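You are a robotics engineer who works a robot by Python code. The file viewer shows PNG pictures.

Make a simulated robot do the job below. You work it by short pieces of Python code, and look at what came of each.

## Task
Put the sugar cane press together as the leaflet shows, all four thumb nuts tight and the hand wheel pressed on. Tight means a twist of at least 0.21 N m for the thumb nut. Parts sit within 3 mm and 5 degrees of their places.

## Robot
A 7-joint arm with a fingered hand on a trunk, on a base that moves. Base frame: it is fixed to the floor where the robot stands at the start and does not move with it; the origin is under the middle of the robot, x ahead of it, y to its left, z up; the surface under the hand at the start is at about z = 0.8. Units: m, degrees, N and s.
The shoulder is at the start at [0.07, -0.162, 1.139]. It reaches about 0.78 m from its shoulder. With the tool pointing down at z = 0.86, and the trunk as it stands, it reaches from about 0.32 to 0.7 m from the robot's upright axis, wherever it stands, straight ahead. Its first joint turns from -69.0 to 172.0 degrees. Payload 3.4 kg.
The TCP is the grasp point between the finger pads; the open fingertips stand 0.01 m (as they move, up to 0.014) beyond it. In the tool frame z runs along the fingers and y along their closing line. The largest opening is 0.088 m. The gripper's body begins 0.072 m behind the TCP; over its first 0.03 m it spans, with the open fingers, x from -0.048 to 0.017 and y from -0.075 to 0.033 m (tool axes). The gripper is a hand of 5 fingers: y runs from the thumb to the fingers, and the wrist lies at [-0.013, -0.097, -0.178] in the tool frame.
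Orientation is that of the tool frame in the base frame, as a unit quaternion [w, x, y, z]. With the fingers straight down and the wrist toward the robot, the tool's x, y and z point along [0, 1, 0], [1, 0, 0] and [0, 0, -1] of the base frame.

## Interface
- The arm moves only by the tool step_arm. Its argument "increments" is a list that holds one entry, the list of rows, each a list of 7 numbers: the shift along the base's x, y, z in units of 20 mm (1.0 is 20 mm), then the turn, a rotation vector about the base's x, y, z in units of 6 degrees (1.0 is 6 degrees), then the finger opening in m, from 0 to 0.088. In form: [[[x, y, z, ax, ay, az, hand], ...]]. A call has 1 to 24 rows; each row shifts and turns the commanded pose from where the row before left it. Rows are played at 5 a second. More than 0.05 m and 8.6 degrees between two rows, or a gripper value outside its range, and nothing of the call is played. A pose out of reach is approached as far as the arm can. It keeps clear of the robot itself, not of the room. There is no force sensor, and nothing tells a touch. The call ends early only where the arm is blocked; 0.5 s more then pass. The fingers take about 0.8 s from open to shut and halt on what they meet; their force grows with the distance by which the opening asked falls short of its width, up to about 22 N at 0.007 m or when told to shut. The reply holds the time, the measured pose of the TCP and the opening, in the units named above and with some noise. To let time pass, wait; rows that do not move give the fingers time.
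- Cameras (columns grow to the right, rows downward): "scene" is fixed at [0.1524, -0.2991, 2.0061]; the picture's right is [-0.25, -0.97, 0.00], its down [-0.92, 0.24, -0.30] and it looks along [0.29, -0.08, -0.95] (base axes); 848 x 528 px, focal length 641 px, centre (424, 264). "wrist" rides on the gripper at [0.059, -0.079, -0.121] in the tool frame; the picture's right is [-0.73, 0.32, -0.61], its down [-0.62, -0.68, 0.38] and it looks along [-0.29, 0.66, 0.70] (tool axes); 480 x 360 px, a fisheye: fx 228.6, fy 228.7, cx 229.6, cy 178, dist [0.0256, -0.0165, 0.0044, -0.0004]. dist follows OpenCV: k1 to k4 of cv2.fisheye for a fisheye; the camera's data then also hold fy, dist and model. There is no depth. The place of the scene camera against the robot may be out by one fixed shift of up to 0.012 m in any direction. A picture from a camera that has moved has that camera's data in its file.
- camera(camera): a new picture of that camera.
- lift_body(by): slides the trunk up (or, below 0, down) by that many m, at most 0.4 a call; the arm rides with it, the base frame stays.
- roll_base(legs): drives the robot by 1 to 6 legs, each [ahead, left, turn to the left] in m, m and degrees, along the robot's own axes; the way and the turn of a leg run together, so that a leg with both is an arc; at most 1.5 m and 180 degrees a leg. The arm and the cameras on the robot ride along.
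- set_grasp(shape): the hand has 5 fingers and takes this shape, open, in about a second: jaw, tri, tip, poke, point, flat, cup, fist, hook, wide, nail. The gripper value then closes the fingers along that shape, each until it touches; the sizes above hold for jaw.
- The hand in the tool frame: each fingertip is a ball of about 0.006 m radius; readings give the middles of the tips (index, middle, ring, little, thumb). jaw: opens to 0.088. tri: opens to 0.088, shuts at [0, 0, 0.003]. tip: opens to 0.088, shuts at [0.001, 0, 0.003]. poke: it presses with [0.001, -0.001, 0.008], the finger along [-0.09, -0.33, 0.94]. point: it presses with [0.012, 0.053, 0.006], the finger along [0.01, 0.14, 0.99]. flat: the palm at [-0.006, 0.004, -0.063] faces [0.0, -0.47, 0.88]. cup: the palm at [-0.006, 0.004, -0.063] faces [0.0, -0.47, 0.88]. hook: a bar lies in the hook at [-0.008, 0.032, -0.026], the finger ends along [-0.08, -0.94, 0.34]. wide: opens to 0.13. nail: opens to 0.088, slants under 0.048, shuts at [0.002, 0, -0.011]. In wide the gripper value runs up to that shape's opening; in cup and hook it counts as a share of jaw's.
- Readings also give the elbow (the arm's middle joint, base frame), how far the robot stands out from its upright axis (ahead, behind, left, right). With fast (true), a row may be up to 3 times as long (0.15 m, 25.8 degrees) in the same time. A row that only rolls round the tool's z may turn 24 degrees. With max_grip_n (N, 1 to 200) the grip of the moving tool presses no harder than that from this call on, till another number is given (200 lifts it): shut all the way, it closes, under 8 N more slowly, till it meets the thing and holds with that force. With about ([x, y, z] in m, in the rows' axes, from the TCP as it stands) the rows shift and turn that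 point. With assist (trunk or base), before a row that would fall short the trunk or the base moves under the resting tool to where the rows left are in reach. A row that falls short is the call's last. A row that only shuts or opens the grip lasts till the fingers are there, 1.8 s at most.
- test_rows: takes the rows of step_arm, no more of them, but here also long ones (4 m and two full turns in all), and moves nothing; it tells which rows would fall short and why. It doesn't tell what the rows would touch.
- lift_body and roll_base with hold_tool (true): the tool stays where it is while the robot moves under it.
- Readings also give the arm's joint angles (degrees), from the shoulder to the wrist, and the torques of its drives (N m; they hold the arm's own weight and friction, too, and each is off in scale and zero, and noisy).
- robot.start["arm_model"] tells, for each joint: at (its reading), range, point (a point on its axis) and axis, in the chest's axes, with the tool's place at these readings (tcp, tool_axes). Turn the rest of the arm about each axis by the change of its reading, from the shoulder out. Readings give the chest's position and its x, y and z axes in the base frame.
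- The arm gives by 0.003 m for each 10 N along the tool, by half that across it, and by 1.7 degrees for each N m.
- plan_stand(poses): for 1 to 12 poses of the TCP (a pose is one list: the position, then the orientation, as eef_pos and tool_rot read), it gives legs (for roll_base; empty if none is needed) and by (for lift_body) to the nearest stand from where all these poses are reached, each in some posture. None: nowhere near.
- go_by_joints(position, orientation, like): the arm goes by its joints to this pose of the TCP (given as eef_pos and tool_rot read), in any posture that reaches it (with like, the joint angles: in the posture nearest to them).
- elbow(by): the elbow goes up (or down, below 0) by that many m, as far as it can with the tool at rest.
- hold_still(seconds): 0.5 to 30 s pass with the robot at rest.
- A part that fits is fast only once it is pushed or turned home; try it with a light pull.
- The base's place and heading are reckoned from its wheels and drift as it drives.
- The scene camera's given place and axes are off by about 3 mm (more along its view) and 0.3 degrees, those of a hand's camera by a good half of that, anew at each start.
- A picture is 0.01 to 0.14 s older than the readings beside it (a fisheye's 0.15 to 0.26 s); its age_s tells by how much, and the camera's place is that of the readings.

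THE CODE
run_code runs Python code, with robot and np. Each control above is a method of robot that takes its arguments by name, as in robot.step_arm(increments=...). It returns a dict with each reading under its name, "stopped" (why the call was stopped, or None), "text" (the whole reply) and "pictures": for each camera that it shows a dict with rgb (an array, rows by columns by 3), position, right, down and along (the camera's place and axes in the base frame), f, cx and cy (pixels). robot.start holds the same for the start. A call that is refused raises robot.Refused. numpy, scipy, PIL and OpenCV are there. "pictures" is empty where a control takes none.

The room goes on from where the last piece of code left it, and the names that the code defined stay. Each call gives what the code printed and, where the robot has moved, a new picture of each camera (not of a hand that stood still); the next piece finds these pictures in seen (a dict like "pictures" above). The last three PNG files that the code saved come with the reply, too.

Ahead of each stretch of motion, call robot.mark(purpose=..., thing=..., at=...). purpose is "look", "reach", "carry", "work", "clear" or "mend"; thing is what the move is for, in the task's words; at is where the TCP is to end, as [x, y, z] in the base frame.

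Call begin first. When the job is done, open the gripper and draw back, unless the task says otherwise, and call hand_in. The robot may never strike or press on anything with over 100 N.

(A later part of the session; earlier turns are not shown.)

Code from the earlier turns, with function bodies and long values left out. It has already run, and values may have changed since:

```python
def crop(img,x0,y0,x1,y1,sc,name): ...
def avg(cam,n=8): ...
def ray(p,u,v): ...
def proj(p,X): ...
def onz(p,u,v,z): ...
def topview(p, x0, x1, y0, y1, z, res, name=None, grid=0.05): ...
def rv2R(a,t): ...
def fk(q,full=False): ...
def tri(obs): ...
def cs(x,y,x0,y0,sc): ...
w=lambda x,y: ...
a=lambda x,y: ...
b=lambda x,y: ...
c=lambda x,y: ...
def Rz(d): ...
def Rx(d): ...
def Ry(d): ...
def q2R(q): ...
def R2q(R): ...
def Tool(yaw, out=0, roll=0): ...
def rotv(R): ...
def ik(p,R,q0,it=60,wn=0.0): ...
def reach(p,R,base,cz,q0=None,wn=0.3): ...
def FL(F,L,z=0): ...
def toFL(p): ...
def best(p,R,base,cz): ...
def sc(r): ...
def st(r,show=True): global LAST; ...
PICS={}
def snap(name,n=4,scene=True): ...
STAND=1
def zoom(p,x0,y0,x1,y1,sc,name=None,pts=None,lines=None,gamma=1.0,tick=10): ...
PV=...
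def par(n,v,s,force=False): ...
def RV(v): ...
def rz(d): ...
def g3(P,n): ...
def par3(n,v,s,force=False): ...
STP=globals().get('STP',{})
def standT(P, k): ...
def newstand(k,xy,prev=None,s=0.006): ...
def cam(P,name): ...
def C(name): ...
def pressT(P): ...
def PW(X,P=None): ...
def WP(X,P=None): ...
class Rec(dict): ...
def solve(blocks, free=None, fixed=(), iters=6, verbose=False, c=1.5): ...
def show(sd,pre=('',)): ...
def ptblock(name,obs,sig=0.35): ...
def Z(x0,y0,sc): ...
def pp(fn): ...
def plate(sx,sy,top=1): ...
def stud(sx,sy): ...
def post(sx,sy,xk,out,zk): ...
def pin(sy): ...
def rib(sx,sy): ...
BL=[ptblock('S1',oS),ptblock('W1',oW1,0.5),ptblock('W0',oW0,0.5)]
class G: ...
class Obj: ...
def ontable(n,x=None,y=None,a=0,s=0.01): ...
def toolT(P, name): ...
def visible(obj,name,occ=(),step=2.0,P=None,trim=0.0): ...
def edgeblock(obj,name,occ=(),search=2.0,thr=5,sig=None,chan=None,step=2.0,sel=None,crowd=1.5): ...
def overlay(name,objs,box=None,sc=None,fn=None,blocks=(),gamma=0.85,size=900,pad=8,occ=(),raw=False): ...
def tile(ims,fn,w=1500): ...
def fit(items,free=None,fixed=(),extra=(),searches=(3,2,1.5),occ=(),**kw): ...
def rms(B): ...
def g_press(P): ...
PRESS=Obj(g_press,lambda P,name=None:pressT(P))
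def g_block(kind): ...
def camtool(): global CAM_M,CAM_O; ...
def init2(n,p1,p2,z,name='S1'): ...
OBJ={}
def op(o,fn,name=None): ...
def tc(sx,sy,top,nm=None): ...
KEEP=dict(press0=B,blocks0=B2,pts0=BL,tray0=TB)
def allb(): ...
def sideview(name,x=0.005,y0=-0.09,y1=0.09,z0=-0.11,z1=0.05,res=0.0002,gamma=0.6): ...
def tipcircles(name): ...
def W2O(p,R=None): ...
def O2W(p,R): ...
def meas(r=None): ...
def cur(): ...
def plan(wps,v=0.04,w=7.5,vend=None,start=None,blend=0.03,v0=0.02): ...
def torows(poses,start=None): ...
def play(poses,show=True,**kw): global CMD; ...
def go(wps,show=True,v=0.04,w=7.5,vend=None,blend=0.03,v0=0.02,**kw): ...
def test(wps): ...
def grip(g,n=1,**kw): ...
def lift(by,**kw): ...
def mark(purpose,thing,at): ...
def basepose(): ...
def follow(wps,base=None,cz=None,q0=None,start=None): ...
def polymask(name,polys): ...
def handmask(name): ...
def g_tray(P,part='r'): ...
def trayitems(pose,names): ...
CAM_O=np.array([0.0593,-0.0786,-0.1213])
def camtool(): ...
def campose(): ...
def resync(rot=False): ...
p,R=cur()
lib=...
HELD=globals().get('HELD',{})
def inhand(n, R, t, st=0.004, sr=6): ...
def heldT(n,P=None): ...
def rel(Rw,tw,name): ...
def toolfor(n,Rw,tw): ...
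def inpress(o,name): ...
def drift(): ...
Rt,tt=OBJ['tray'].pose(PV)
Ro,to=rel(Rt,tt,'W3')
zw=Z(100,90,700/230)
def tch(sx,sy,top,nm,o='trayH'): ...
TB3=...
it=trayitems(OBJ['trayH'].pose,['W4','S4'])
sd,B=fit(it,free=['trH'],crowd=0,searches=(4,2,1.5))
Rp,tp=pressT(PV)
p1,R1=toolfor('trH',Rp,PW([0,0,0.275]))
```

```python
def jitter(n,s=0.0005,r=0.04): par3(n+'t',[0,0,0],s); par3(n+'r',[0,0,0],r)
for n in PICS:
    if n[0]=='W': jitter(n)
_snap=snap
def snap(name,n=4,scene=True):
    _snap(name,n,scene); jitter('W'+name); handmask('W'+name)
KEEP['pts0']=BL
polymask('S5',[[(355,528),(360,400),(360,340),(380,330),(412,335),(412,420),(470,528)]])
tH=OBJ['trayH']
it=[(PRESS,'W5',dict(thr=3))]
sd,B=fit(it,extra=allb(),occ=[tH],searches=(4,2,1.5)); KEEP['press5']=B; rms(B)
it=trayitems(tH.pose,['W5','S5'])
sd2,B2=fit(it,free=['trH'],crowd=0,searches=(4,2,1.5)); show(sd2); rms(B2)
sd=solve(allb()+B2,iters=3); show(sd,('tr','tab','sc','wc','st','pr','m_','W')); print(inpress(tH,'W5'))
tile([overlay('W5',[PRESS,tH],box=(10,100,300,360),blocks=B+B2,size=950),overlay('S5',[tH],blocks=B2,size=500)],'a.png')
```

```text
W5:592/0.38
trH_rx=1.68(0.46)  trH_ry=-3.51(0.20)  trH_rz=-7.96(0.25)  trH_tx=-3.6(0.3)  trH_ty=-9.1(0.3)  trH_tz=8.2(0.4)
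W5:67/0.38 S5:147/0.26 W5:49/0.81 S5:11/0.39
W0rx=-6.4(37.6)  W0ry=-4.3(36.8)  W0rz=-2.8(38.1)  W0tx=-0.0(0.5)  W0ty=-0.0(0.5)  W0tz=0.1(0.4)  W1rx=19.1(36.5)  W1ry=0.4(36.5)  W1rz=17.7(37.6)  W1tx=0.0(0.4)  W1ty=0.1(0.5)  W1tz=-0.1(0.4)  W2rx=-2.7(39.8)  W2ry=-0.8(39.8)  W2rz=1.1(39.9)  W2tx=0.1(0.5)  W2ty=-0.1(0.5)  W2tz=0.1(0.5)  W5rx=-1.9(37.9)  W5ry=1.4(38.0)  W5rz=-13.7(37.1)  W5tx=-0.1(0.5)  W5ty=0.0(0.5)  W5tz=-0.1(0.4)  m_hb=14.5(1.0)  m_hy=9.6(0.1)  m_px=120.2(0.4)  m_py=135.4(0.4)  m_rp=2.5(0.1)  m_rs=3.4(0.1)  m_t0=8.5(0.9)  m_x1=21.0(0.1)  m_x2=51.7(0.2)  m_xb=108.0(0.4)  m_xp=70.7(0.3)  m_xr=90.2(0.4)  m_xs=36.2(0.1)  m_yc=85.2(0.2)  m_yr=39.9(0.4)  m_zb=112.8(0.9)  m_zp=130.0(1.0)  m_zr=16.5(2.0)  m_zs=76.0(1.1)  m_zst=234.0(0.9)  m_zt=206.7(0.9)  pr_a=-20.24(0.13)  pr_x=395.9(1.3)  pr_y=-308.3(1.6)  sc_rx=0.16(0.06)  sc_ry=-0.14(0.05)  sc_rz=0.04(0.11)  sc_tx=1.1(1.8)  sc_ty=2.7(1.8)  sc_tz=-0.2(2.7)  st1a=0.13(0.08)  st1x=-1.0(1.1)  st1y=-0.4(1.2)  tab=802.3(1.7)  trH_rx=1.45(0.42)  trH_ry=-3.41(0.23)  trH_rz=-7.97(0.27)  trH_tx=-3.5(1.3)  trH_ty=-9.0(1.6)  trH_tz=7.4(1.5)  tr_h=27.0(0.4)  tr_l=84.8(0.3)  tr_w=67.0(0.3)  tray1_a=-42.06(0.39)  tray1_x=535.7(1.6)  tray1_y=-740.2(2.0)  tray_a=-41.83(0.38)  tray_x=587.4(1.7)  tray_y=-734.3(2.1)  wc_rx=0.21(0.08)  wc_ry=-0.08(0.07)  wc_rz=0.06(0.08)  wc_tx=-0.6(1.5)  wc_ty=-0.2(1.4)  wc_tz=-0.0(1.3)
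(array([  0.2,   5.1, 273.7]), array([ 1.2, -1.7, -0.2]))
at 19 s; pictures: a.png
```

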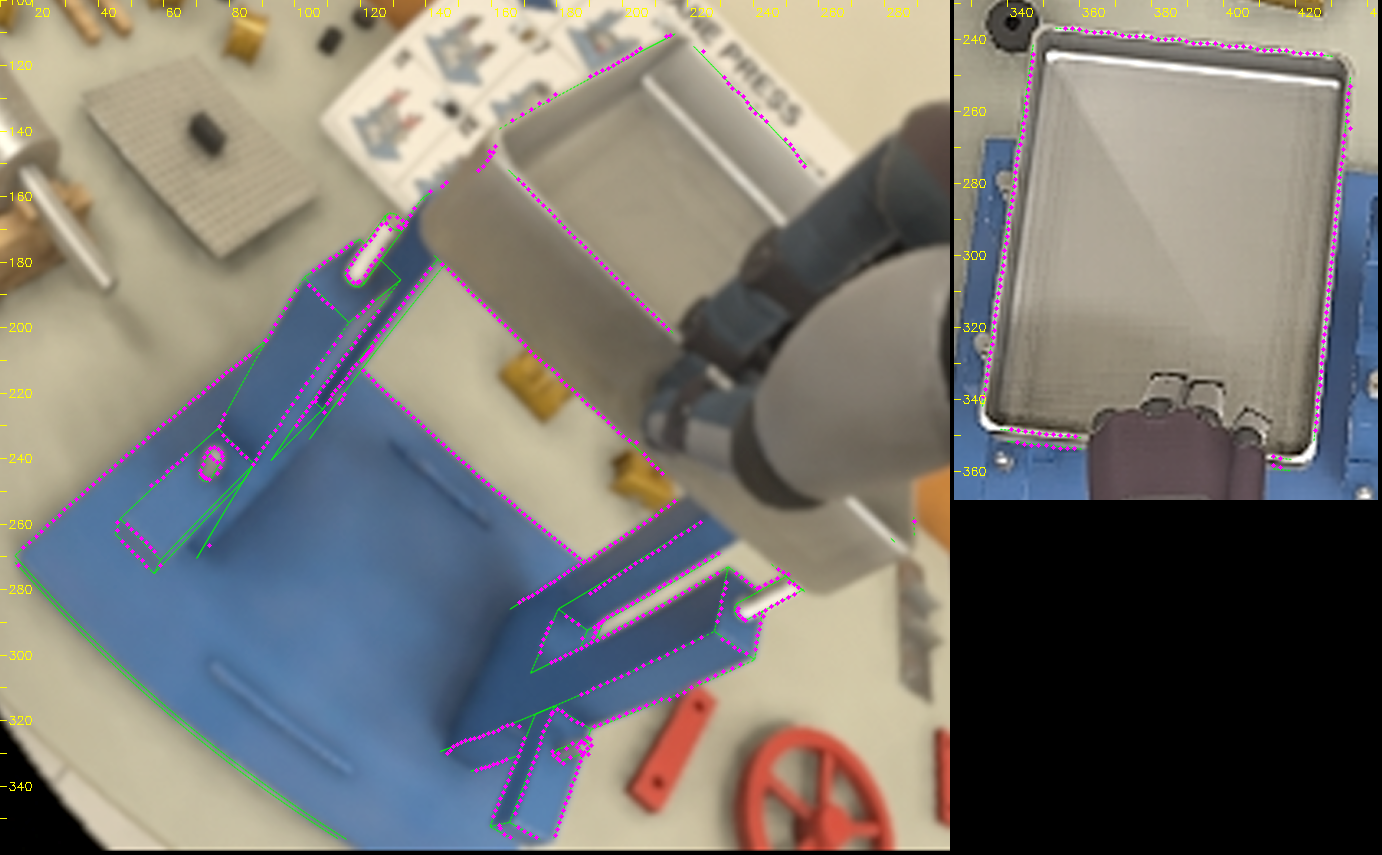

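```python
KEEP['tray5']=[]
resync()
Rp,tp=pressT(PV)
p1,R1=toolfor('trH',Rp,PW([0,0,0.235])); p2,R2=toolfor('trH',Rp,PW([0,0,0.03]))
go([(p1,R1),(p2,R2)],v=0.028,blend=0.01)
snap('6'); drift()
polymask('S6',[[(345,528),(350,420),(365,370),(380,360),(410,362),(412,420),(470,528)]])
def refit_held(o,key,old):
    R,t=heldT(old); o.pose=inhand(key,R,t,0.003,2)
refit_held(tH,'trH6','trH')
sd,B=fit([(PRESS,'W6',dict(thr=3))],extra=allb(),occ=[tH],searches=(3,1.5)); KEEP['press6']=B; rms(B)
it=trayitems(tH.pose,['W6','S6'])
sd2,B2=fit(it,free=['trH6'],crowd=0,occ=[PRESS],searches=(3,2,1.5)); show(sd2); rms(B2)
show(sd,('tab','sc','wc','st','pr','W6')); print(inpress(tH,'W6'))
tile([overlay('W6',[PRESS,tH],box=(90,0,360,330),blocks=B+B2,size=900),overlay('S6',[tH,PRESS],blocks=B2,size=600,pad=14)],'a.png')
```

```text
resync mm [ 0.7 -1.6 -1.9] deg [0.04 0.08 0.13]
t 21.6 stop None pos [0.3176, -0.2805, 0.8538] q [0.153, 0.762, 0.62, 0.109] w 0.0 
  j [-2.9, 1.2, -40.7, 75.7, -59.9, -33.8, 71.8] tau [4.5, -2.74, 0.23, 5.16, -0.6, 0.2, -0.03] elb [-0.0626, -0.3458, 1.088] base [-0.0833, -0.1781, -20.1] cz 1.3987
  rows 10 err mm [-0.8  1.   2.6] deg [-0.11 -0.08 -0.01]
cam-cmd [0.1 0.3 2.5] [-0.06  0.01  0.07] read-cam [-1.   0.7  0. ]
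W6:1058/0.38
trH6_rx=0.48(0.41)  trH6_ry=-0.19(0.18)  trH6_rz=0.26(0.24)  trH6_tx=0.3(0.4)  trH6_ty=0.4(0.2)  trH6_tz=-0.0(0.4)
W6:68/0.21 S6:112/0.47 W6:46/0.29 S6:42/0.11
W6rx=-6.1(37.3)  W6ry=-3.3(37.6)  W6rz=-27.5(35.0)  W6tx=-0.3(0.4)  W6ty=0.0(0.4)  W6tz=0.1(0.4)  pr_a=-20.32(0.12)  pr_x=395.9(1.2)  pr_y=-308.1(1.6)  sc_rx=0.12(0.06)  sc_ry=-0.13(0.06)  sc_rz=-0.04(0.10)  sc_tx=0.4(1.7)  sc_ty=2.9(1.8)  sc_tz=-0.4(2.3)  st1a=0.07(0.08)  st1x=-1.1(1.0)  st1y=0.5(1.0)  tab=800.9(1.5)  wc_rx=0.23(0.08)  wc_ry=-0.12(0.06)  wc_rz=-0.00(0.06)  wc_tx=-0.5(1.5)  wc_ty=-0.4(1.3)  wc_tz=-0.1(1.3)
(array([-0.3,  0.9, 34. ]), array([ 0.4, -0.2,  0.4]))
at 22 s; pictures: scene, wrist, a.png
```

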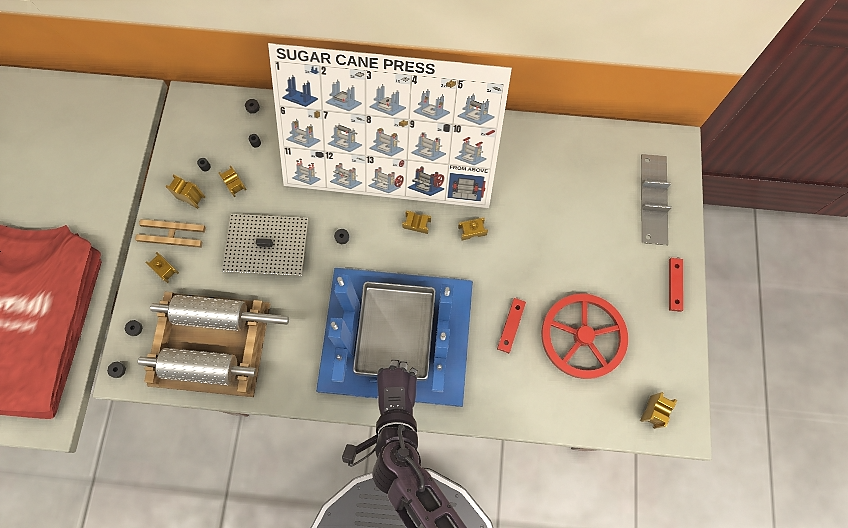

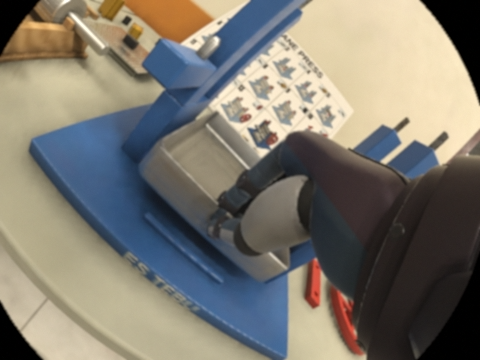

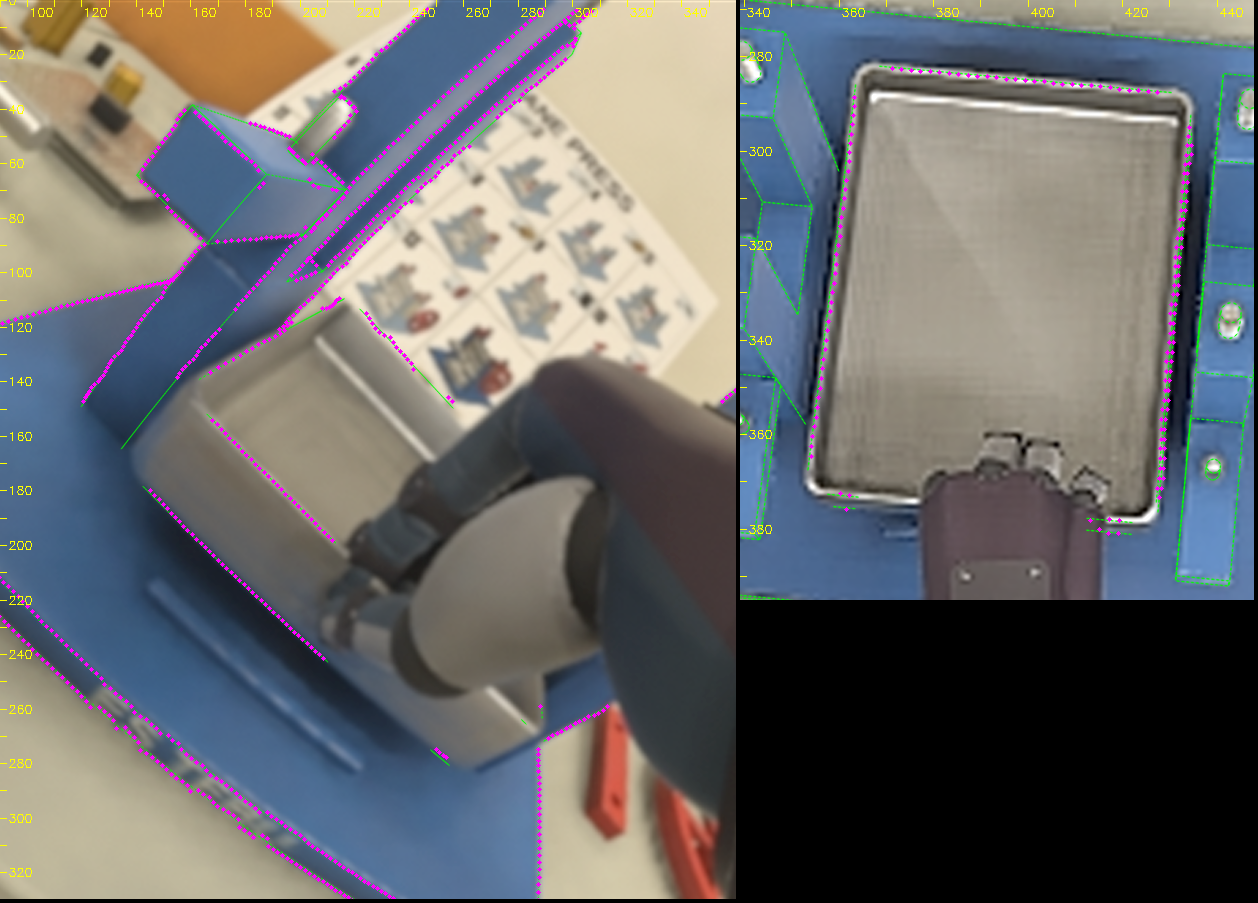

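```python
show(sd,('m_',))
resync()
Rp,tp=pressT(PV)
p1,R1=toolfor('trH6',Rp,PW([0,0,PV['m_t0']-0.0003]))
go([(p1,R1)],v=0.008,vend=0.004)
snap('7'); drift(); PICS['S7']['mask']=PICS['S6']['mask']
refit_held(tH,'trH7','trH6')
it=trayitems(tH.pose,['W7','S7'])
sd1,B=fit([(PRESS,'W7',dict(thr=3))],free=['W7'],occ=[tH],searches=(3,1.5)); show(sd1)
sd2,B2=fit(it,free=['trH7'],crowd=0,occ=[PRESS],searches=(3,2,1.5)); show(sd2); print(inpress(tH,'W7'))
tile([overlay('W7',[PRESS,tH],box=(100,90,320,310),size=700,raw=True)],'a.png')
```

```text
m_hb=16.1(0.2)  m_hy=9.6(0.1)  m_px=120.2(0.3)  m_py=135.3(0.3)  m_rp=2.5(0.1)  m_rs=3.4(0.1)  m_t0=10.6(0.5)  m_x1=21.0(0.1)  m_x2=51.7(0.1)  m_xb=108.1(0.3)  m_xp=70.6(0.2)  m_xr=90.1(0.4)  m_xs=36.1(0.1)  m_yc=85.1(0.1)  m_yr=39.8(0.4)  m_zb=115.3(0.6)  m_zp=132.1(0.6)  m_zr=18.9(1.9)  m_zs=77.8(0.7)  m_zst=235.5(0.7)  m_zt=208.4(0.6)
resync mm [0.1 0.3 2.5] deg [-0.06  0.01  0.07]
t 22.9 stop None pos [0.3193, -0.2801, 0.8351] q [0.158, 0.76, 0.621, 0.103] w 0.0 
  j [-1.4, -0.8, -39.9, 68.4, -67.1, -31.6, 78.6] tau [-0.03, -0.61, 0.37, -0.4, 0.74, -0.01, 0.12] elb [-0.05, -0.3367, 1.0864] base [-0.0834, -0.1781, -20.1] cz 1.3979
  rows 4 err mm [0.7 1.3 4.7] deg [-0.63 -0.26  0.34]
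cam-cmd [0.8 0.2 3.4] [-0.53 -0.18  0.39] read-cam [-0.1  1.2  1.2]
W7rx=1.6(35.7)  W7ry=38.5(32.4)  W7rz=-66.7(28.8)  W7tx=-0.5(0.1)  W7ty=0.8(0.1)  W7tz=0.3(0.1)
trH7_rx=0.31(0.40)  trH7_ry=0.40(0.17)  trH7_rz=-0.97(0.26)  trH7_tx=0.7(0.4)  trH7_ty=-1.3(0.2)  trH7_tz=-0.8(0.3)
(array([ 0.8,  0.2, 13.7]), array([-0.1,  0. , -0.6]))
at 23 s; pictures: scene, wrist, a.png
```

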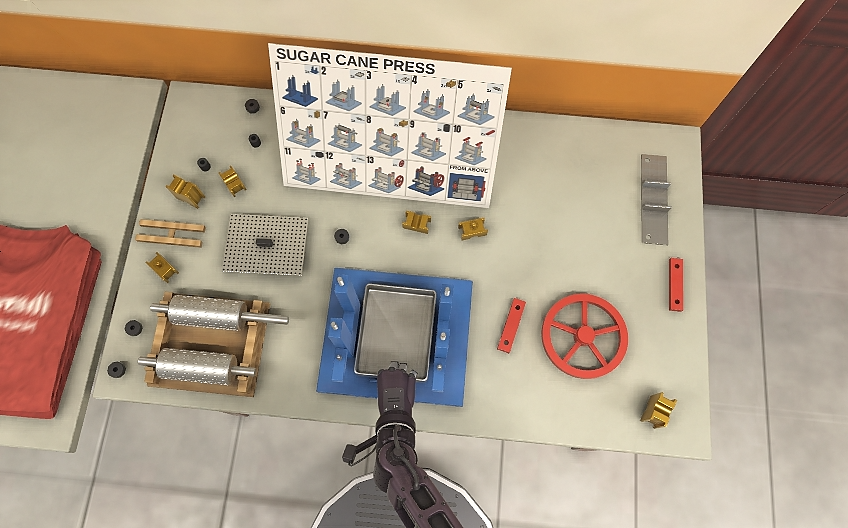

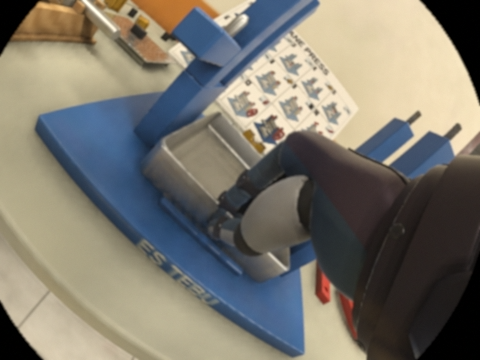

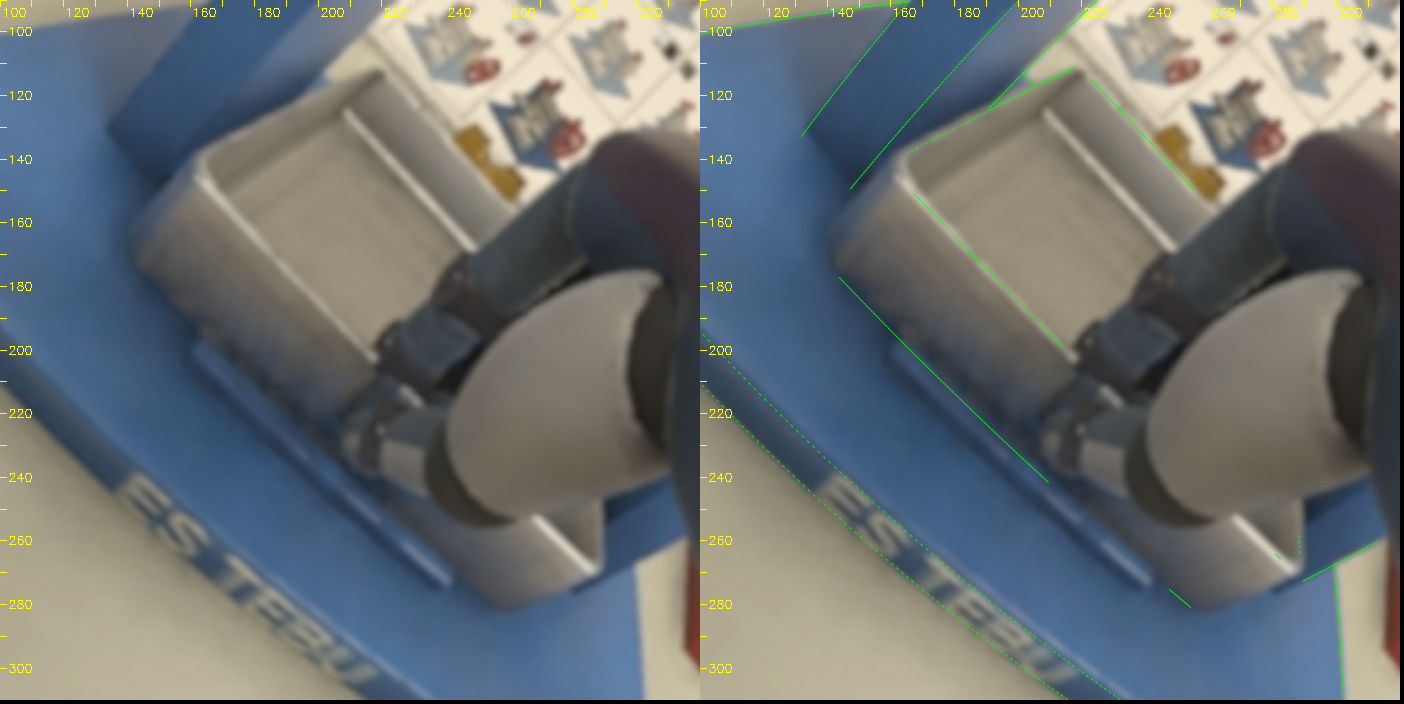

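```python
tile([zoom(S7,215,205,318,285,7),zoom(W5,25,112,115,185,7,gamma=0.8),zoom(W6,85,15,165,85,7,gamma=0.8),zoom(W7,85,5,175,75,7,gamma=0.8)],'a.png')
zoom(S7,135,280,300,405,8,'b.png')
def sp(F,L,h): return (*FL(F,L)[:2],h)
def W(n,z): return np.array([PV[n+'_x'],PV[n+'_y'],0.8+z])
T=dict(str_pick=([0.645,-0.105,0.82],Tool(70,0,-8)),str_over=(PW([0,0,0.29]),Tool(-20,0,-8)),str_pl=(PW([0,0,0.06]),Tool(-20,0,-8)),lA=(W('lA',0.012),Tool(-28.5)),
  insL=(PW([0,0.085,0.2]),Tool(70)),insR=(PW([0,-0.085,0.2]),Tool(70)),insLm=(PW([0,0.085,0.2]),Tool(-110)),lB=(W('lB',0.012),Tool(-70.6)),lB2=(W('lB',0.012),Tool(109.4,0,-20)),mL=(W('mL',0.045),Tool(-41.4)),r1=([0.42,0.06,0.86],Tool(-20)))
for s in [(0.0,0.1,-20),(0.02,0.12,0),(0.02,0.2,0),(0.02,0.3,0),(0.02,0.2,20),(0.02,0.3,20)]:
    print(s,' '.join('%s%s'%(k,[sc(best(p,R,sp(*s),cz)) for cz in ((1.05,1.2,1.3) if p[2]<0.9 else (1.3,1.44))]) for k,(p,R) in T.items()))
```

```text
(0.0, 0.1, -20) str_pick[10, -51, -153] str_over[11, 20] str_pl[10, 19, 28] lA[28, -52, -112] insL[18, 22] insR[4, 2] insLm[1, 0] lB[-284, -325, -394] lB2[-330, -359, -484] mL[-311, -311, -335] r1[11, 0, 7]
(0.02, 0.12, 0) str_pick[20, 26, 4] str_over[10, 21] str_pl[9, 20, 35] lA[28, 47, -32] insL[30, 32] insR[12, 6] insLm[-71, -14] lB[-92, -161, -233] lB2[-163, -231, -311] mL[-27, -74, -150] r1[1, -2, 7]
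(0.02, 0.2, 0) str_pick[17, 22, 3] str_over[21, 31] str_pl[21, 30, 45] lA[32, 21, -85] insL[24, 22] insR[-81, -41] insLm[-50, 3] lB[-34, -97, -178] lB2[-136, -210, -293] mL[9, 4, -75] r1[-229, -47, 10]
(0.02, 0.3, 0) str_pick[10, 14, -38] str_over[28, 44] str_pl[27, 42, 32] lA[-21, -111, -316] insL[10, 12] insR[-262, -177] insLm[16, 16] lB[11, -40, -138] lB2[-132, -213, -300] mL[10, 18, -4] r1[-300, -63, 14]
(0.02, 0.2, 20) str_pick[25, 30, 23] str_over[5, 21] str_pl[3, 21, 27] lA[45, 29, -129] insL[16, 16] insR[-192, -79] insLm[22, 18] lB[16, -12, -89] lB2[-78, -145, -207] mL[8, 16, 26] r1[-337, -93, 11]
(0.02, 0.3, 20) str_pick[27, 18, -7] str_over[5, 17] str_pl[3, 19, -116] lA[-18, -175, -171] insL[1, 5] insR[-270, -216] insLm[29, 23] lB[22, 19, -51] lB2[-134, -159, -253] mL[14, 17, 28] r1[-425, -135, 11]
at 23 s; pictures: a.png, b.png
```

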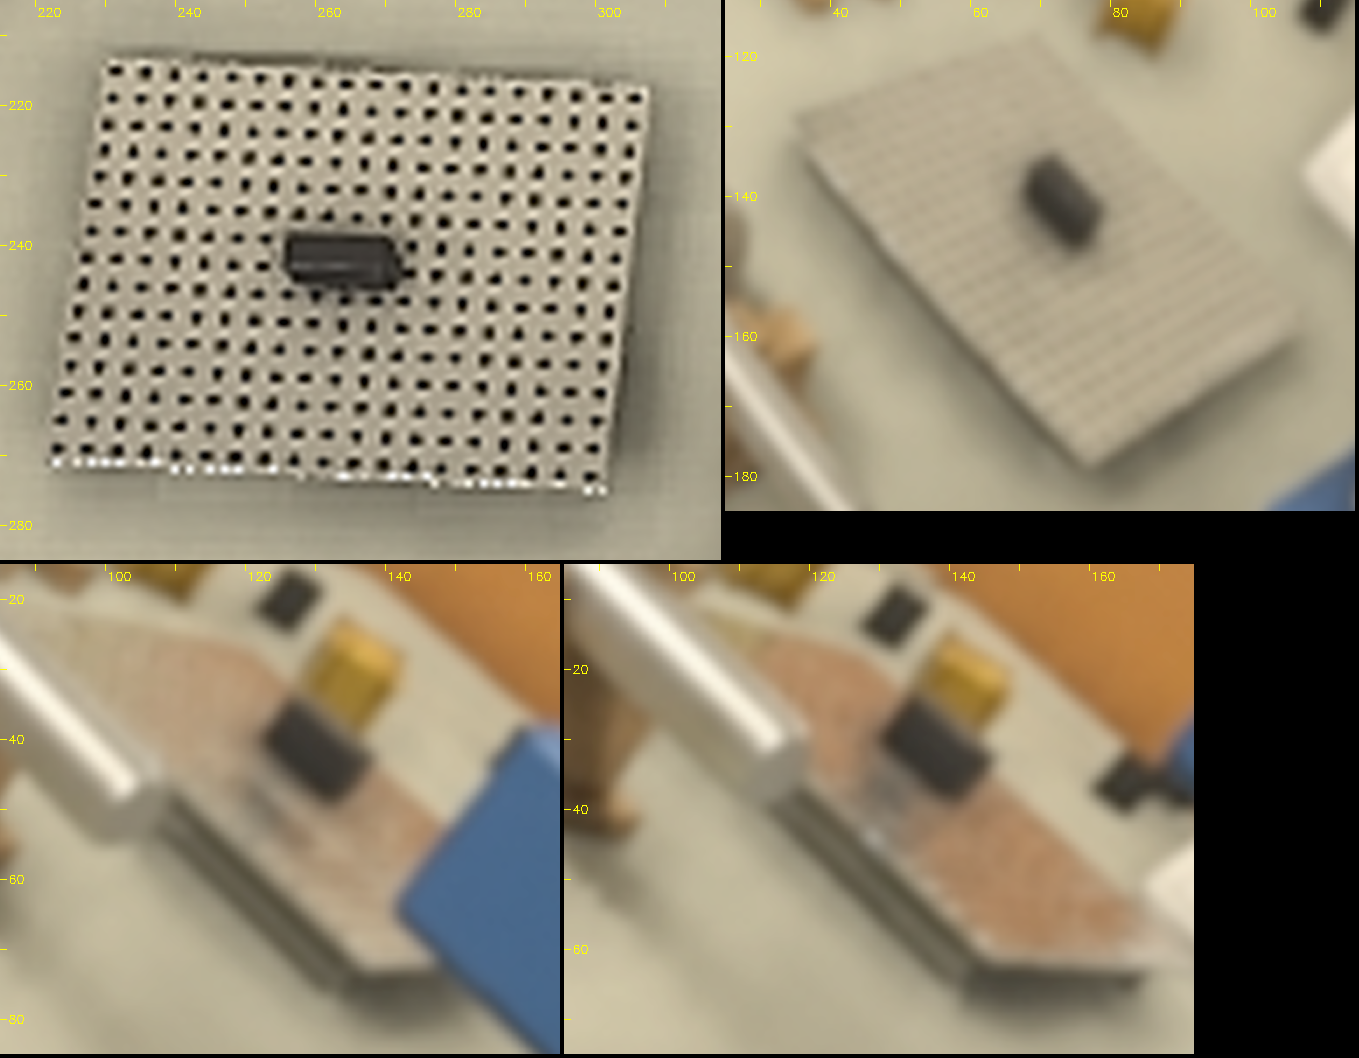

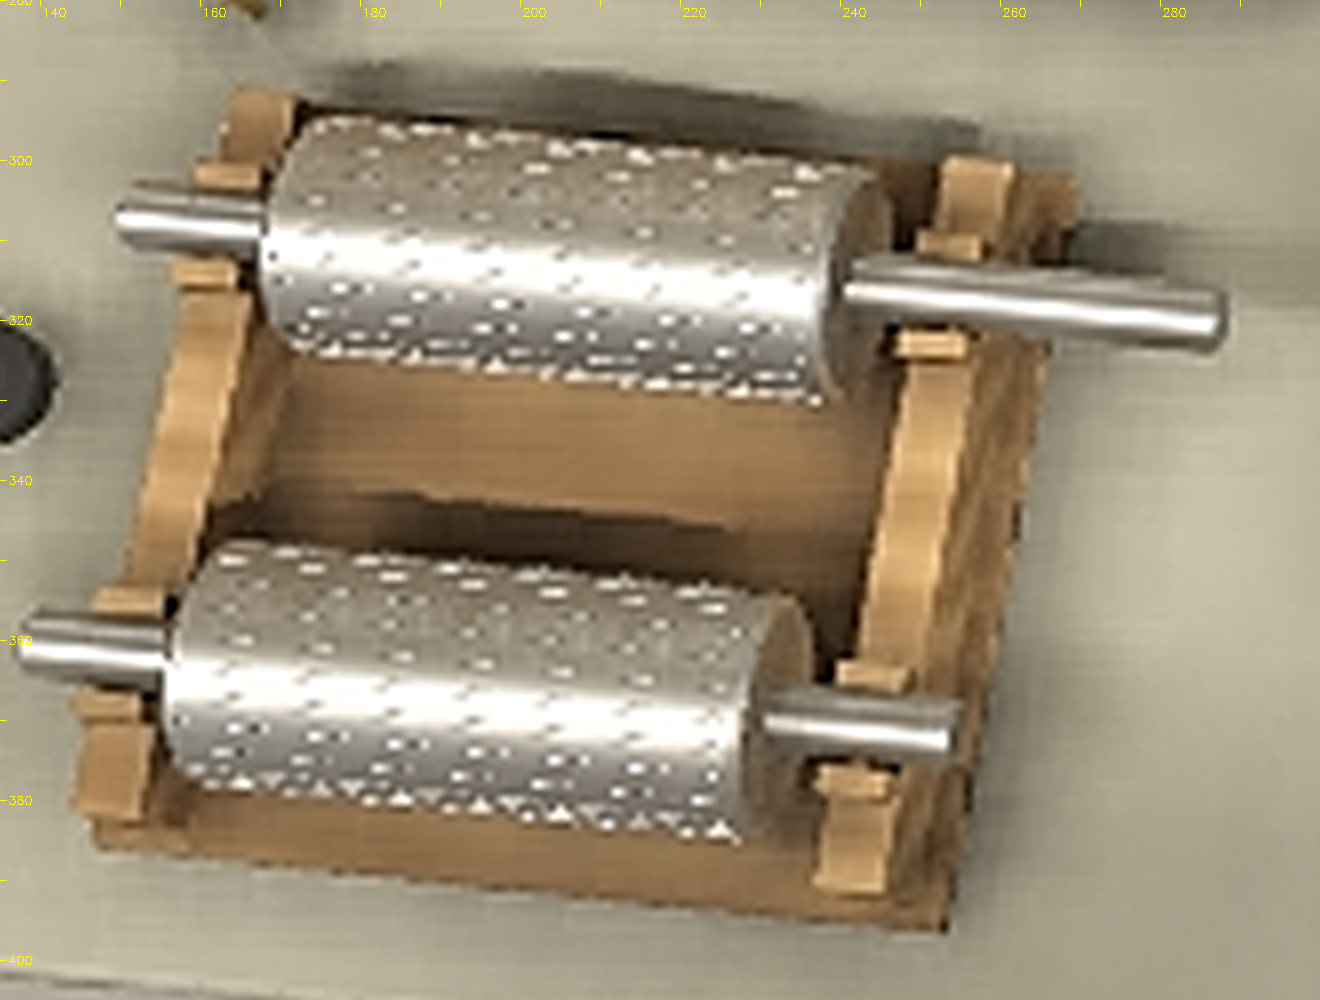

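```python
lib=r'''
def g_str(P,part='ph'):
    a,b,z0,z1=P['sr_l'],P['sr_w'],P['sr_z']-0.002,P['sr_z']; g=G()
    g.box(-a,a,-b,b,z0,z1,'t' if 'p' in part else '')
    g.box(-a+0.004,a-0.004,-b+0.004,b-0.004,0,z0,'b' if 'l' in part else '')
    g.box(-P['sr_hl'],P['sr_hl'],-P['sr_hw'],P['sr_hw'],z1,z1+P['sr_hh'],'tbv' if 'h' in part else '')
    return g
def g_roller(long):
    def f(P):
        g=G(); g.cyl((0,0,0),1,-P['ro_l'],P['ro_l'],P['ro_r'],n=24)
        g.cyl((0,0,0),1,P['ro_l'],P['ro_s'],P['ro_ra'],'1',n=12); g.cyl((0,0,0),1,-(P['ro_sl'] if long else P['ro_s']),-P['ro_l'],P['ro_ra'],'0',n=12)
        return g
    return f
def raised(n,zname):
    return lambda P,name=None:(rz(P[n+'_a']),np.array([P[n+'_x'],P[n+'_y'],P['tab']+P[zname]]))
'''
exec(lib); open('lib6.py','w').write(lib)
for n,v,s in [('l',.085,.003),('w',.067,.003),('z',.009,.003),('hl',.015,.003),('hw',.005,.002),('hh',.018,.004)]: par('sr_'+n,v,s)
z=Z(215,205,7); z5=lambda x,y:(25+(x-725)/7,112+y/7)
OBJ['str']=Obj(g_str,init2('str',z(628,290),z(78,262),0.009,'S7'))
def sc_(sx,sy): return op(OBJ['str'],lambda P:[sx*P['sr_l'],sy*P['sr_w'],P['sr_z']])
def sh_(sx,sy,t): return op(OBJ['str'],lambda P:[sx*P['sr_hl'],sy*P['sr_hw'],P['sr_z']+t*P['sr_hh']])
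pb=[ptblock('S7',[(sc_(1,-1),z(108,57)),(sc_(-1,-1),z(650,87)),(sc_(-1,1),z(605,495)),(sc_(1,1),z(48,467)),(sh_(1,-1,1),z(287,232)),(sh_(-1,1,0),z(402,293))],0.6),
    ptblock('W5',[(sc_(1,-1),z5(1030,30)),(sc_(-1,-1),z5(1303,332)),(sc_(-1,1),z5(1088,468)),(sc_(1,1),z5(790,122))],0.7)]
sd=solve(pb,free=['str','sr_']); show(sd)
sP=Obj(lambda P:g_str(P,'p'),OBJ['str'].pose); sH=Obj(lambda P:g_str(P,'h'),OBJ['str'].pose)
sd,B=fit([(sP,'W5'),(sP,'W0')]+[(sH,n,dict(thr=10,step=1,crowd=0)) for n in('S7','W0','W5','W6','W7')],extra=pb,free=['str','sr_'],searches=(2,1.5)); show(sd); rms(B)
ims=[overlay(n,[OBJ['str']],blocks=B,size=420) for n in('S7','W0','W5')]+[overlay(n,[sH],blocks=B,size=280,occ=[PRESS]) for n in('S7','W0','W5','W6','W7')]
for n,v,s in [('l',.066,.004),('r',.027,.003),('s',.105,.005),('sl',.16,.008),('ra',.0075,.002),('z',.055,.01)]: par('ro_'+n,v,s)
z=Z(135,280,8)
for k,(a_,b_),sh in (('r1',(z(945,732),z(25,650)),0),('r2',(z(1215,315),z(122,218)),0.0275)):
    A=onz(C('S7'),*a_,0.856); B_=onz(C('S7'),*b_,0.856); d=(B_-A)/np.linalg.norm(B_-A); c=(A+B_)/2+d*sh
    ontable(k,c[0],c[1],np.degrees(np.arctan2(d[1],d[0]))-90); OBJ[k]=Obj(g_roller(k=='r2'),raised(k,'ro_z'))
sd,B=fit([(OBJ['r1'],'S7'),(OBJ['r2'],'S7'),(OBJ['r2'],'W0'),(OBJ['r1'],'W0'),(OBJ['r2'],'W5'),(OBJ['r2'],'W6'),(OBJ['r2'],'W7')],free=['r1','r2','ro_'],searches=(4,3,2,1.5),crowd=0); show(sd); rms(B)
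ims+=[overlay(n,[OBJ['r2'],OBJ['r1']],blocks=B,size=500,box=bx) for n,bx in(('S7',(135,285,295,395)),('W0',(0,110,90,270)),('W7',(0,0,130,80)))]
tile(ims,'a.png')
```

```text
sr_hh=18.0(3.0)  sr_hl=14.7(0.9)  sr_hw=5.1(0.9)  sr_l=78.3(0.6)  sr_w=60.9(0.6)  sr_z=10.1(1.7)  str_a=72.27(0.32)  str_x=637.3(1.0)  str_y=-102.3(0.5)
sr_hh=15.9(0.4)  sr_hl=14.0(0.2)  sr_hw=5.2(0.2)  sr_l=78.3(0.4)  sr_w=61.2(0.4)  sr_z=13.8(0.4)  str_a=72.32(0.29)  str_x=636.3(0.3)  str_y=-102.7(0.2)
W5:71/0.21 W0:75/0.38 S7:46/0.34 W0:35/0.68 W5:30/0.17 W6:56/0.35 W7:57/0.64
r1_a=-20.19(0.13)  r1_x=423.9(0.2)  r1_y=52.6(0.3)  r2_a=-20.14(0.10)  r2_x=519.0(0.3)  r2_y=22.3(0.5)  ro_l=63.3(0.4)  ro_r=26.7(0.2)  ro_ra=4.7(0.1)  ro_s=104.1(0.4)  ro_sl=153.7(0.6)  ro_z=52.6(0.2)
S7:132/0.48 S7:155/0.48 W0:122/0.48 W0:27/1.28 W5:49/1.73 W6:40/0.72 W7:31/0.41
at 23 s; pictures: a.png
```

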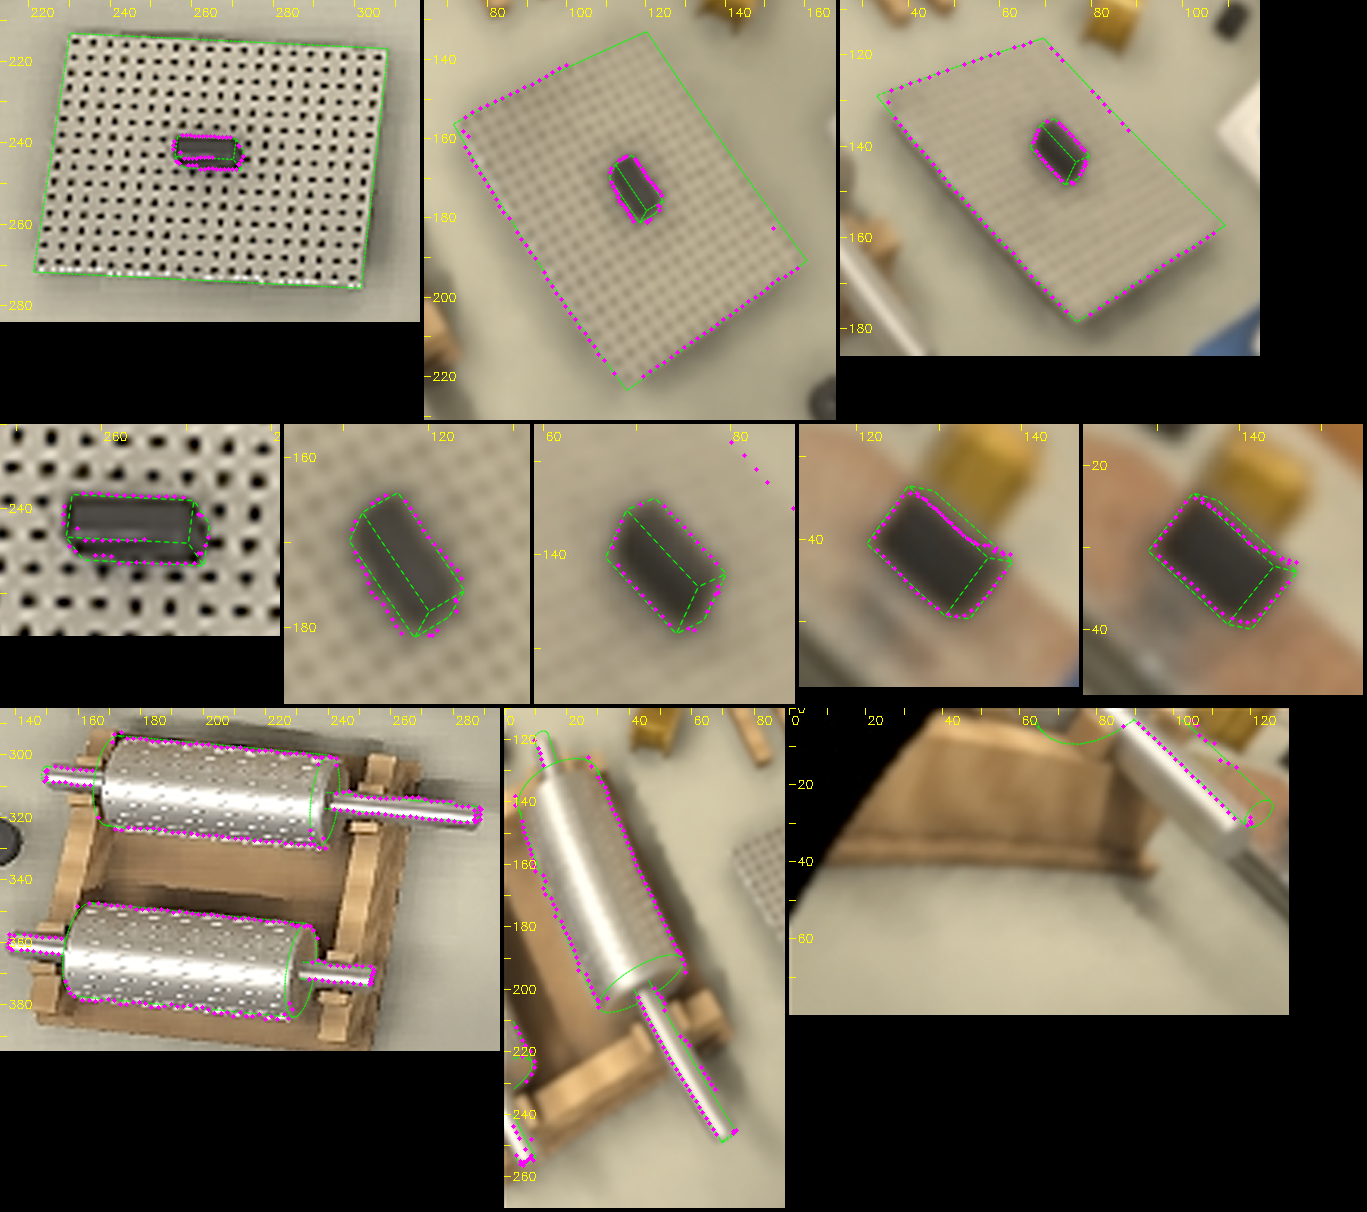

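```python
T=dict(str_pick=([0.636,-0.103,0.823],Tool(72.3)),str_up=([0.636,-0.103,0.9],Tool(72.3)),str_over=(PW([0,0,0.29]),Tool(-20)),str_pl=(PW([0,0,0.04]),Tool(-20)),lA=(W('lA',0.012),Tool(-28.5)),
  insR=(PW([0,-0.085,0.18]),Tool(70)),insRh=(PW([0,-0.085,0.27]),Tool(70)))
for s in [(0.01,0.0,0),(0.01,0.05,0),(0.01,0.1,0),(0.01,0.05,-10),(0.01,0.1,-10),(0.01,0.0,10)]:
    print(s,' '.join('%s%s'%(k,[sc(best(p,R,sp(*s),cz)) for cz in ((1.1,1.17,1.25) if p[2]<0.95 else (1.25,1.32,1.4))]) for k,(p,R) in T.items()))
print(toFL(np.array(basepose()[:2]+(0,))))
```

```text
(0.01, 0.0, 0) str_pick[16, 16, -37] str_up[12, 15, 16] str_over[4, 6, 12] str_pl[7, 14, 23] lA[26, 33, 43] insR[23, 28, 26] insRh[12, 21, 27]
(0.01, 0.05, 0) str_pick[15, 17, -14] str_up[12, 15, 17] str_over[7, 8, 14] str_pl[10, 17, 28] lA[29, 37, 38] insR[17, 23, 19] insRh[7, 15, 22]
(0.01, 0.1, 0) str_pick[14, 16, 1] str_up[11, 14, 16] str_over[12, 13, 19] str_pl[15, 21, 32] lA[33, 42, 28] insR[10, 15, 10] insRh[1, 8, 15]
(0.01, 0.05, -10) str_pick[10, -8, -68] str_up[8, 10, -11] str_over[6, 12, 18] str_pl[14, 20, 29] lA[28, 36, 9] insR[10, 14, 15] insRh[0, 8, 14]
(0.01, 0.1, -10) str_pick[10, 8, -49] str_up[8, 10, 6] str_over[15, 16, 22] str_pl[18, 24, 35] lA[31, 40, -18] insR[4, 8, 8] insRh[-63, 2, 8]
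(0.01, 0.0, 10) str_pick[19, 21, 9] str_up[15, 19, 21] str_over[1, 2, 9] str_pl[4, 11, 23] lA[28, 36, 46] insR[31, 39, 19] insRh[12, 28, 39]
[-0.018  -0.1958  0.    ]
at 23 s; pictures: none, as the robot has not moved
```

```python
lib=r'''
def legto(F,L,h):
    b=basepose(); tgt=FL(F,L)[:2]; d=rz(-b[2])[:2,:2]@(tgt-np.array(b[:2])); th=h-b[2]; k=np.sinc(th/360)
    v=rz(-th/2)[:2,:2]@d/k; return [float(v[0]),float(v[1]),float(th)]
def drive(F,L,h,legs=None,**kw):
    global STAND
    b0=LAST['robot x, y, heading']; r=st(robot.roll_base(legs=legs or [legto(F,L,h)],**kw)); b1=r['robot x, y, heading']
    newstand(max(STP)+1,b1,STAND); STAND=max(STP)
    if not kw.get('hold_tool'):
        R=rz(b1[2]-b0[2]); CMD[0]=R@(CMD[0]-[b0[0],b0[1],0])+[b1[0],b1[1],0]; CMD[1]=R@CMD[1]
    resync(True); print('base F,L',toFL(np.array(basepose()[:2]+(0,))).round(3),round(basepose()[2],1)); return r
'''
exec(lib); open('lib7.py','w').write(lib)
p,R=cur()
mark('clear','tray',PW([-0.085,0,0.29]))
play([(CMD[0]+[0,0,0.003],CMD[1],0.0)]+[(CMD[0]+[0,0,0.0035],CMD[1],0.018)]*2+plan([(p+[0,0,0.05],None,0.018),(PW([-0.075,0,0.29]),Tool(-5,8),0.05)],start=(CMD[0]+[0,0,0.0035],CMD[1],0.018),v0=0.008))
mark('reach','strainer',[0.636,-0.103,0.823])
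drive(0.01,0.04,3)
snap('8')
```

```text
!! None [-0.0029 -0.0022 -0.0228] [-0.079  -1.3349 -0.4534]
time_s: 26.4
eef_pos: [0.3237, -0.2853, 1.0681]
tool_rot: [0.06, 0.738, 0.67, 0.055]
gripper_width: 0.0471
shape: jaw
fingertips: [[0.0048, 0.0297, 0.0042], [-0.01, 0.0296, 0.0032], [-0.0221, 0.0295, 0.0003], [-0.0364, 0.0322, -0.0102], [0.0, -0.0298, 0.0018]]
joint angles: [0.5, -8.1, -29.9, 122.6, -16.5, -81.1, 8.8]
joint torques: [5.19, -3.66, -0.48, 3.78, -0.22, 0.47, 0.02]
elbow: [-0.0251, -0.3076, 1.0901]
out of reach, approached as far as the arm can: row 11 (row 11: the arm would meet the robot's body; short by 0.01 m and 1.0 degrees)
joints allow a turn about the tool's z of: [0.0, -260.0]
trunk travel left (down, up): [-0.885, 0.055]
robot x, y, heading: [-0.0833, -0.1781, -20.1]
stands out: [0.472, 0.261, 0.261, 0.261]
chest position: [-0.0819, -0.1786, 1.3981]
chest axes: [[0.9408, -0.3389, 0.0002], [0.3389, 0.9408, 0.0007], [-0.0004, -0.0006, 1.0]]
Traceback (most recent call last):
  File "code33", line 17, in <module>
    play([(CMD[0]+[0,0,0.003],CMD[1],0.0)]+[(CMD[0]+[0,0,0.0035],CMD[1],0.018)]*2+plan([(p+[0,0,0.05],None,0.018),(PW([-0.075,0,0.29]),Tool(-5,8),0.05)],start=(CMD[0]+[0,0,0.0035],CMD[1],0.018),v0=0.008))
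    ~~~~^^^^^^^^^^^^^^^^^^^^^^^^^^^^^^^^^^^^^^^^^^^^^^^^^^^^^^^^^^^^^^^^^^^^^^^^^^^^^^^^^^^^^^^^^^^^^^^^^^^^^^^^^^^^^^^^^^^^^^^^^^^^^^^^^^^^^^^^^^^^^^^^^^^^^^^^^^^^^^^^^^^^^^^^^^^^^^^^^^^^^^^^^^^^^^^^^^^^
RuntimeError: short
at 26 s; pictures: scene, wrist
```

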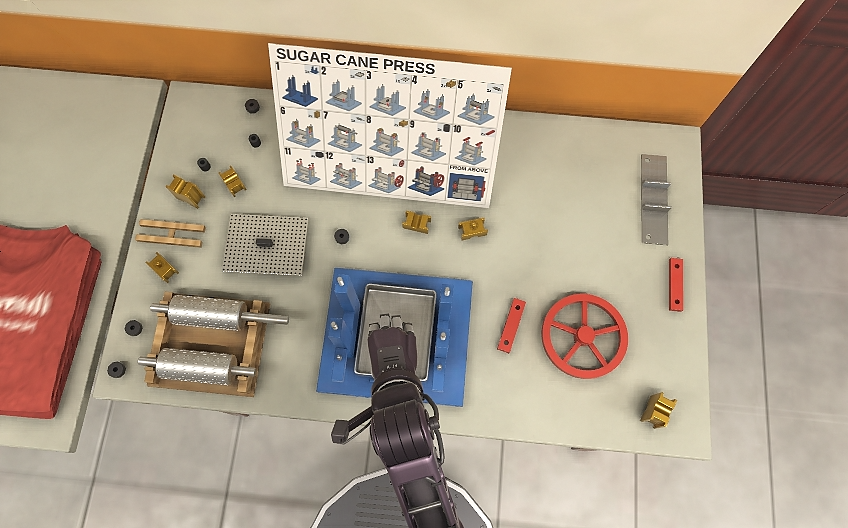

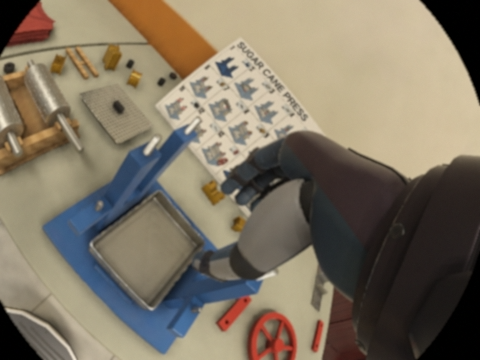

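```python
_play=play
def play(poses,show=True,check=True,**kw):
    if check and len(poses)>1 and not kw.get('assist'):
        k=int(np.ceil(len(poses)/24)); sub=poses[k-1::k] if k>1 else poses
        if k>1 and sub[-1] is not poses[-1]: sub=sub[:23]+[poses[-1]]
        t=robot.test_rows(increments=[torows(sub)])['text']
        if not t.startswith('every row'): print(t); raise RuntimeError('would fall short')
    return _play(poses,show,**kw)
resync(True); CMD[2]=0.047
snap('8')
def onpress(n,x,y,z,a=0,st=0.003,sr=2):
    par3(n+'_t',[x,y,z],st,True); par3(n+'_r',[0,0,a],sr,True)
    def pose(P,name=None):
        R,t=pressT(P); return R@RV(np.radians(g3(P,n+'_r'))),R@g3(P,n+'_t')+t
    return pose
OBJ['trayP']=tP=Obj(lambda P:g_tray(P,'rb'),onpress('trP',0,0,0.012))
polymask('S8',[[(355,528),(368,400),(366,335),(372,312),(412,315),(420,350),(414,385),(445,400),(470,528)]])
sd,B=fit([(PRESS,'W8',dict(thr=3)),(PRESS,'S8',dict(thr=3))],extra=allb(),occ=[tP],searches=(3,1.5)); KEEP['press8']=B; rms(B); show(sd,('tab','sc','wc','st','pr','W8','m_'))
sd2,B2=fit(trayitems(tP.pose,['W8','S8'])[:2],free=['trP'],crowd=0,occ=[PRESS],searches=(2,1.5)); show(sd2)
tile([overlay(n,[tP,PRESS],blocks=B2,size=600,pad=14) for n in('W8','S8')],'a.png')
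mark('reach','strainer',[0.636,-0.103,0.823])
drive(0.01,0.04,3)
snap('9')
```

```text
resync mm [ -2.8  -0.6 -24.3] deg [-0.14 -1.25 -0.54]
W8:584/0.44 S8:565/0.34
W8rx=-64.0(37.0)  W8ry=16.8(37.2)  W8rz=9.3(35.0)  W8tx=0.7(0.4)  W8ty=0.7(0.3)  W8tz=0.3(0.3)  m_hb=16.2(0.2)  m_hy=9.6(0.0)  m_px=120.1(0.3)  m_py=135.2(0.3)  m_rp=2.5(0.1)  m_rs=3.3(0.1)  m_t0=10.4(0.5)  m_x1=20.9(0.1)  m_x2=51.7(0.1)  m_xb=108.0(0.3)  m_xp=70.5(0.2)  m_xr=90.1(0.4)  m_xs=36.1(0.1)  m_yc=85.0(0.1)  m_yr=39.9(0.4)  m_zb=115.1(0.6)  m_zp=131.8(0.6)  m_zr=18.1(1.9)  m_zs=77.5(0.7)  m_zst=235.4(0.6)  m_zt=208.2(0.6)  pr_a=-20.29(0.11)  pr_x=396.9(1.2)  pr_y=-309.1(1.5)  sc_rx=0.17(0.05)  sc_ry=-0.12(0.05)  sc_rz=-0.00(0.10)  sc_tx=2.4(1.6)  sc_ty=1.3(1.7)  sc_tz=-0.2(2.2)  st1a=0.12(0.07)  st1x=-0.2(0.8)  st1y=0.7(1.0)  tab=801.9(1.4)  wc_rx=0.18(0.07)  wc_ry=-0.10(0.06)  wc_rz=0.02(0.06)  wc_tx=1.0(1.4)  wc_ty=-0.4(1.3)  wc_tz=0.4(1.3)
trP_rx=0.28(1.12)  trP_ry=-0.30(0.56)  trP_rz=-0.50(0.30)  trP_tx=1.3(0.6)  trP_ty=0.0(0.5)  trP_tz=10.9(1.1)
t 28.3 stop None pos [0.4392, 0.0941, 1.0687] q [0.05, 0.591, 0.802, 0.066] w 0.0471 
  j [0.5, -8.0, -29.9, 122.5, -16.7, -81.0, 9.0] tau [5.39, -4.23, -0.5, 3.79, -0.04, 0.58, 0.03] elb [0.1284, -0.063, 1.0946] base [0.0258, 0.0291, 3.3] cz 1.3976
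resync mm [-2.6 -0.9  0.4] deg [-0.01 -0.06 -0.49]
base F,L [0.013 0.037 0.   ] 3.4
at 28 s; pictures: scene, wrist, a.png
```

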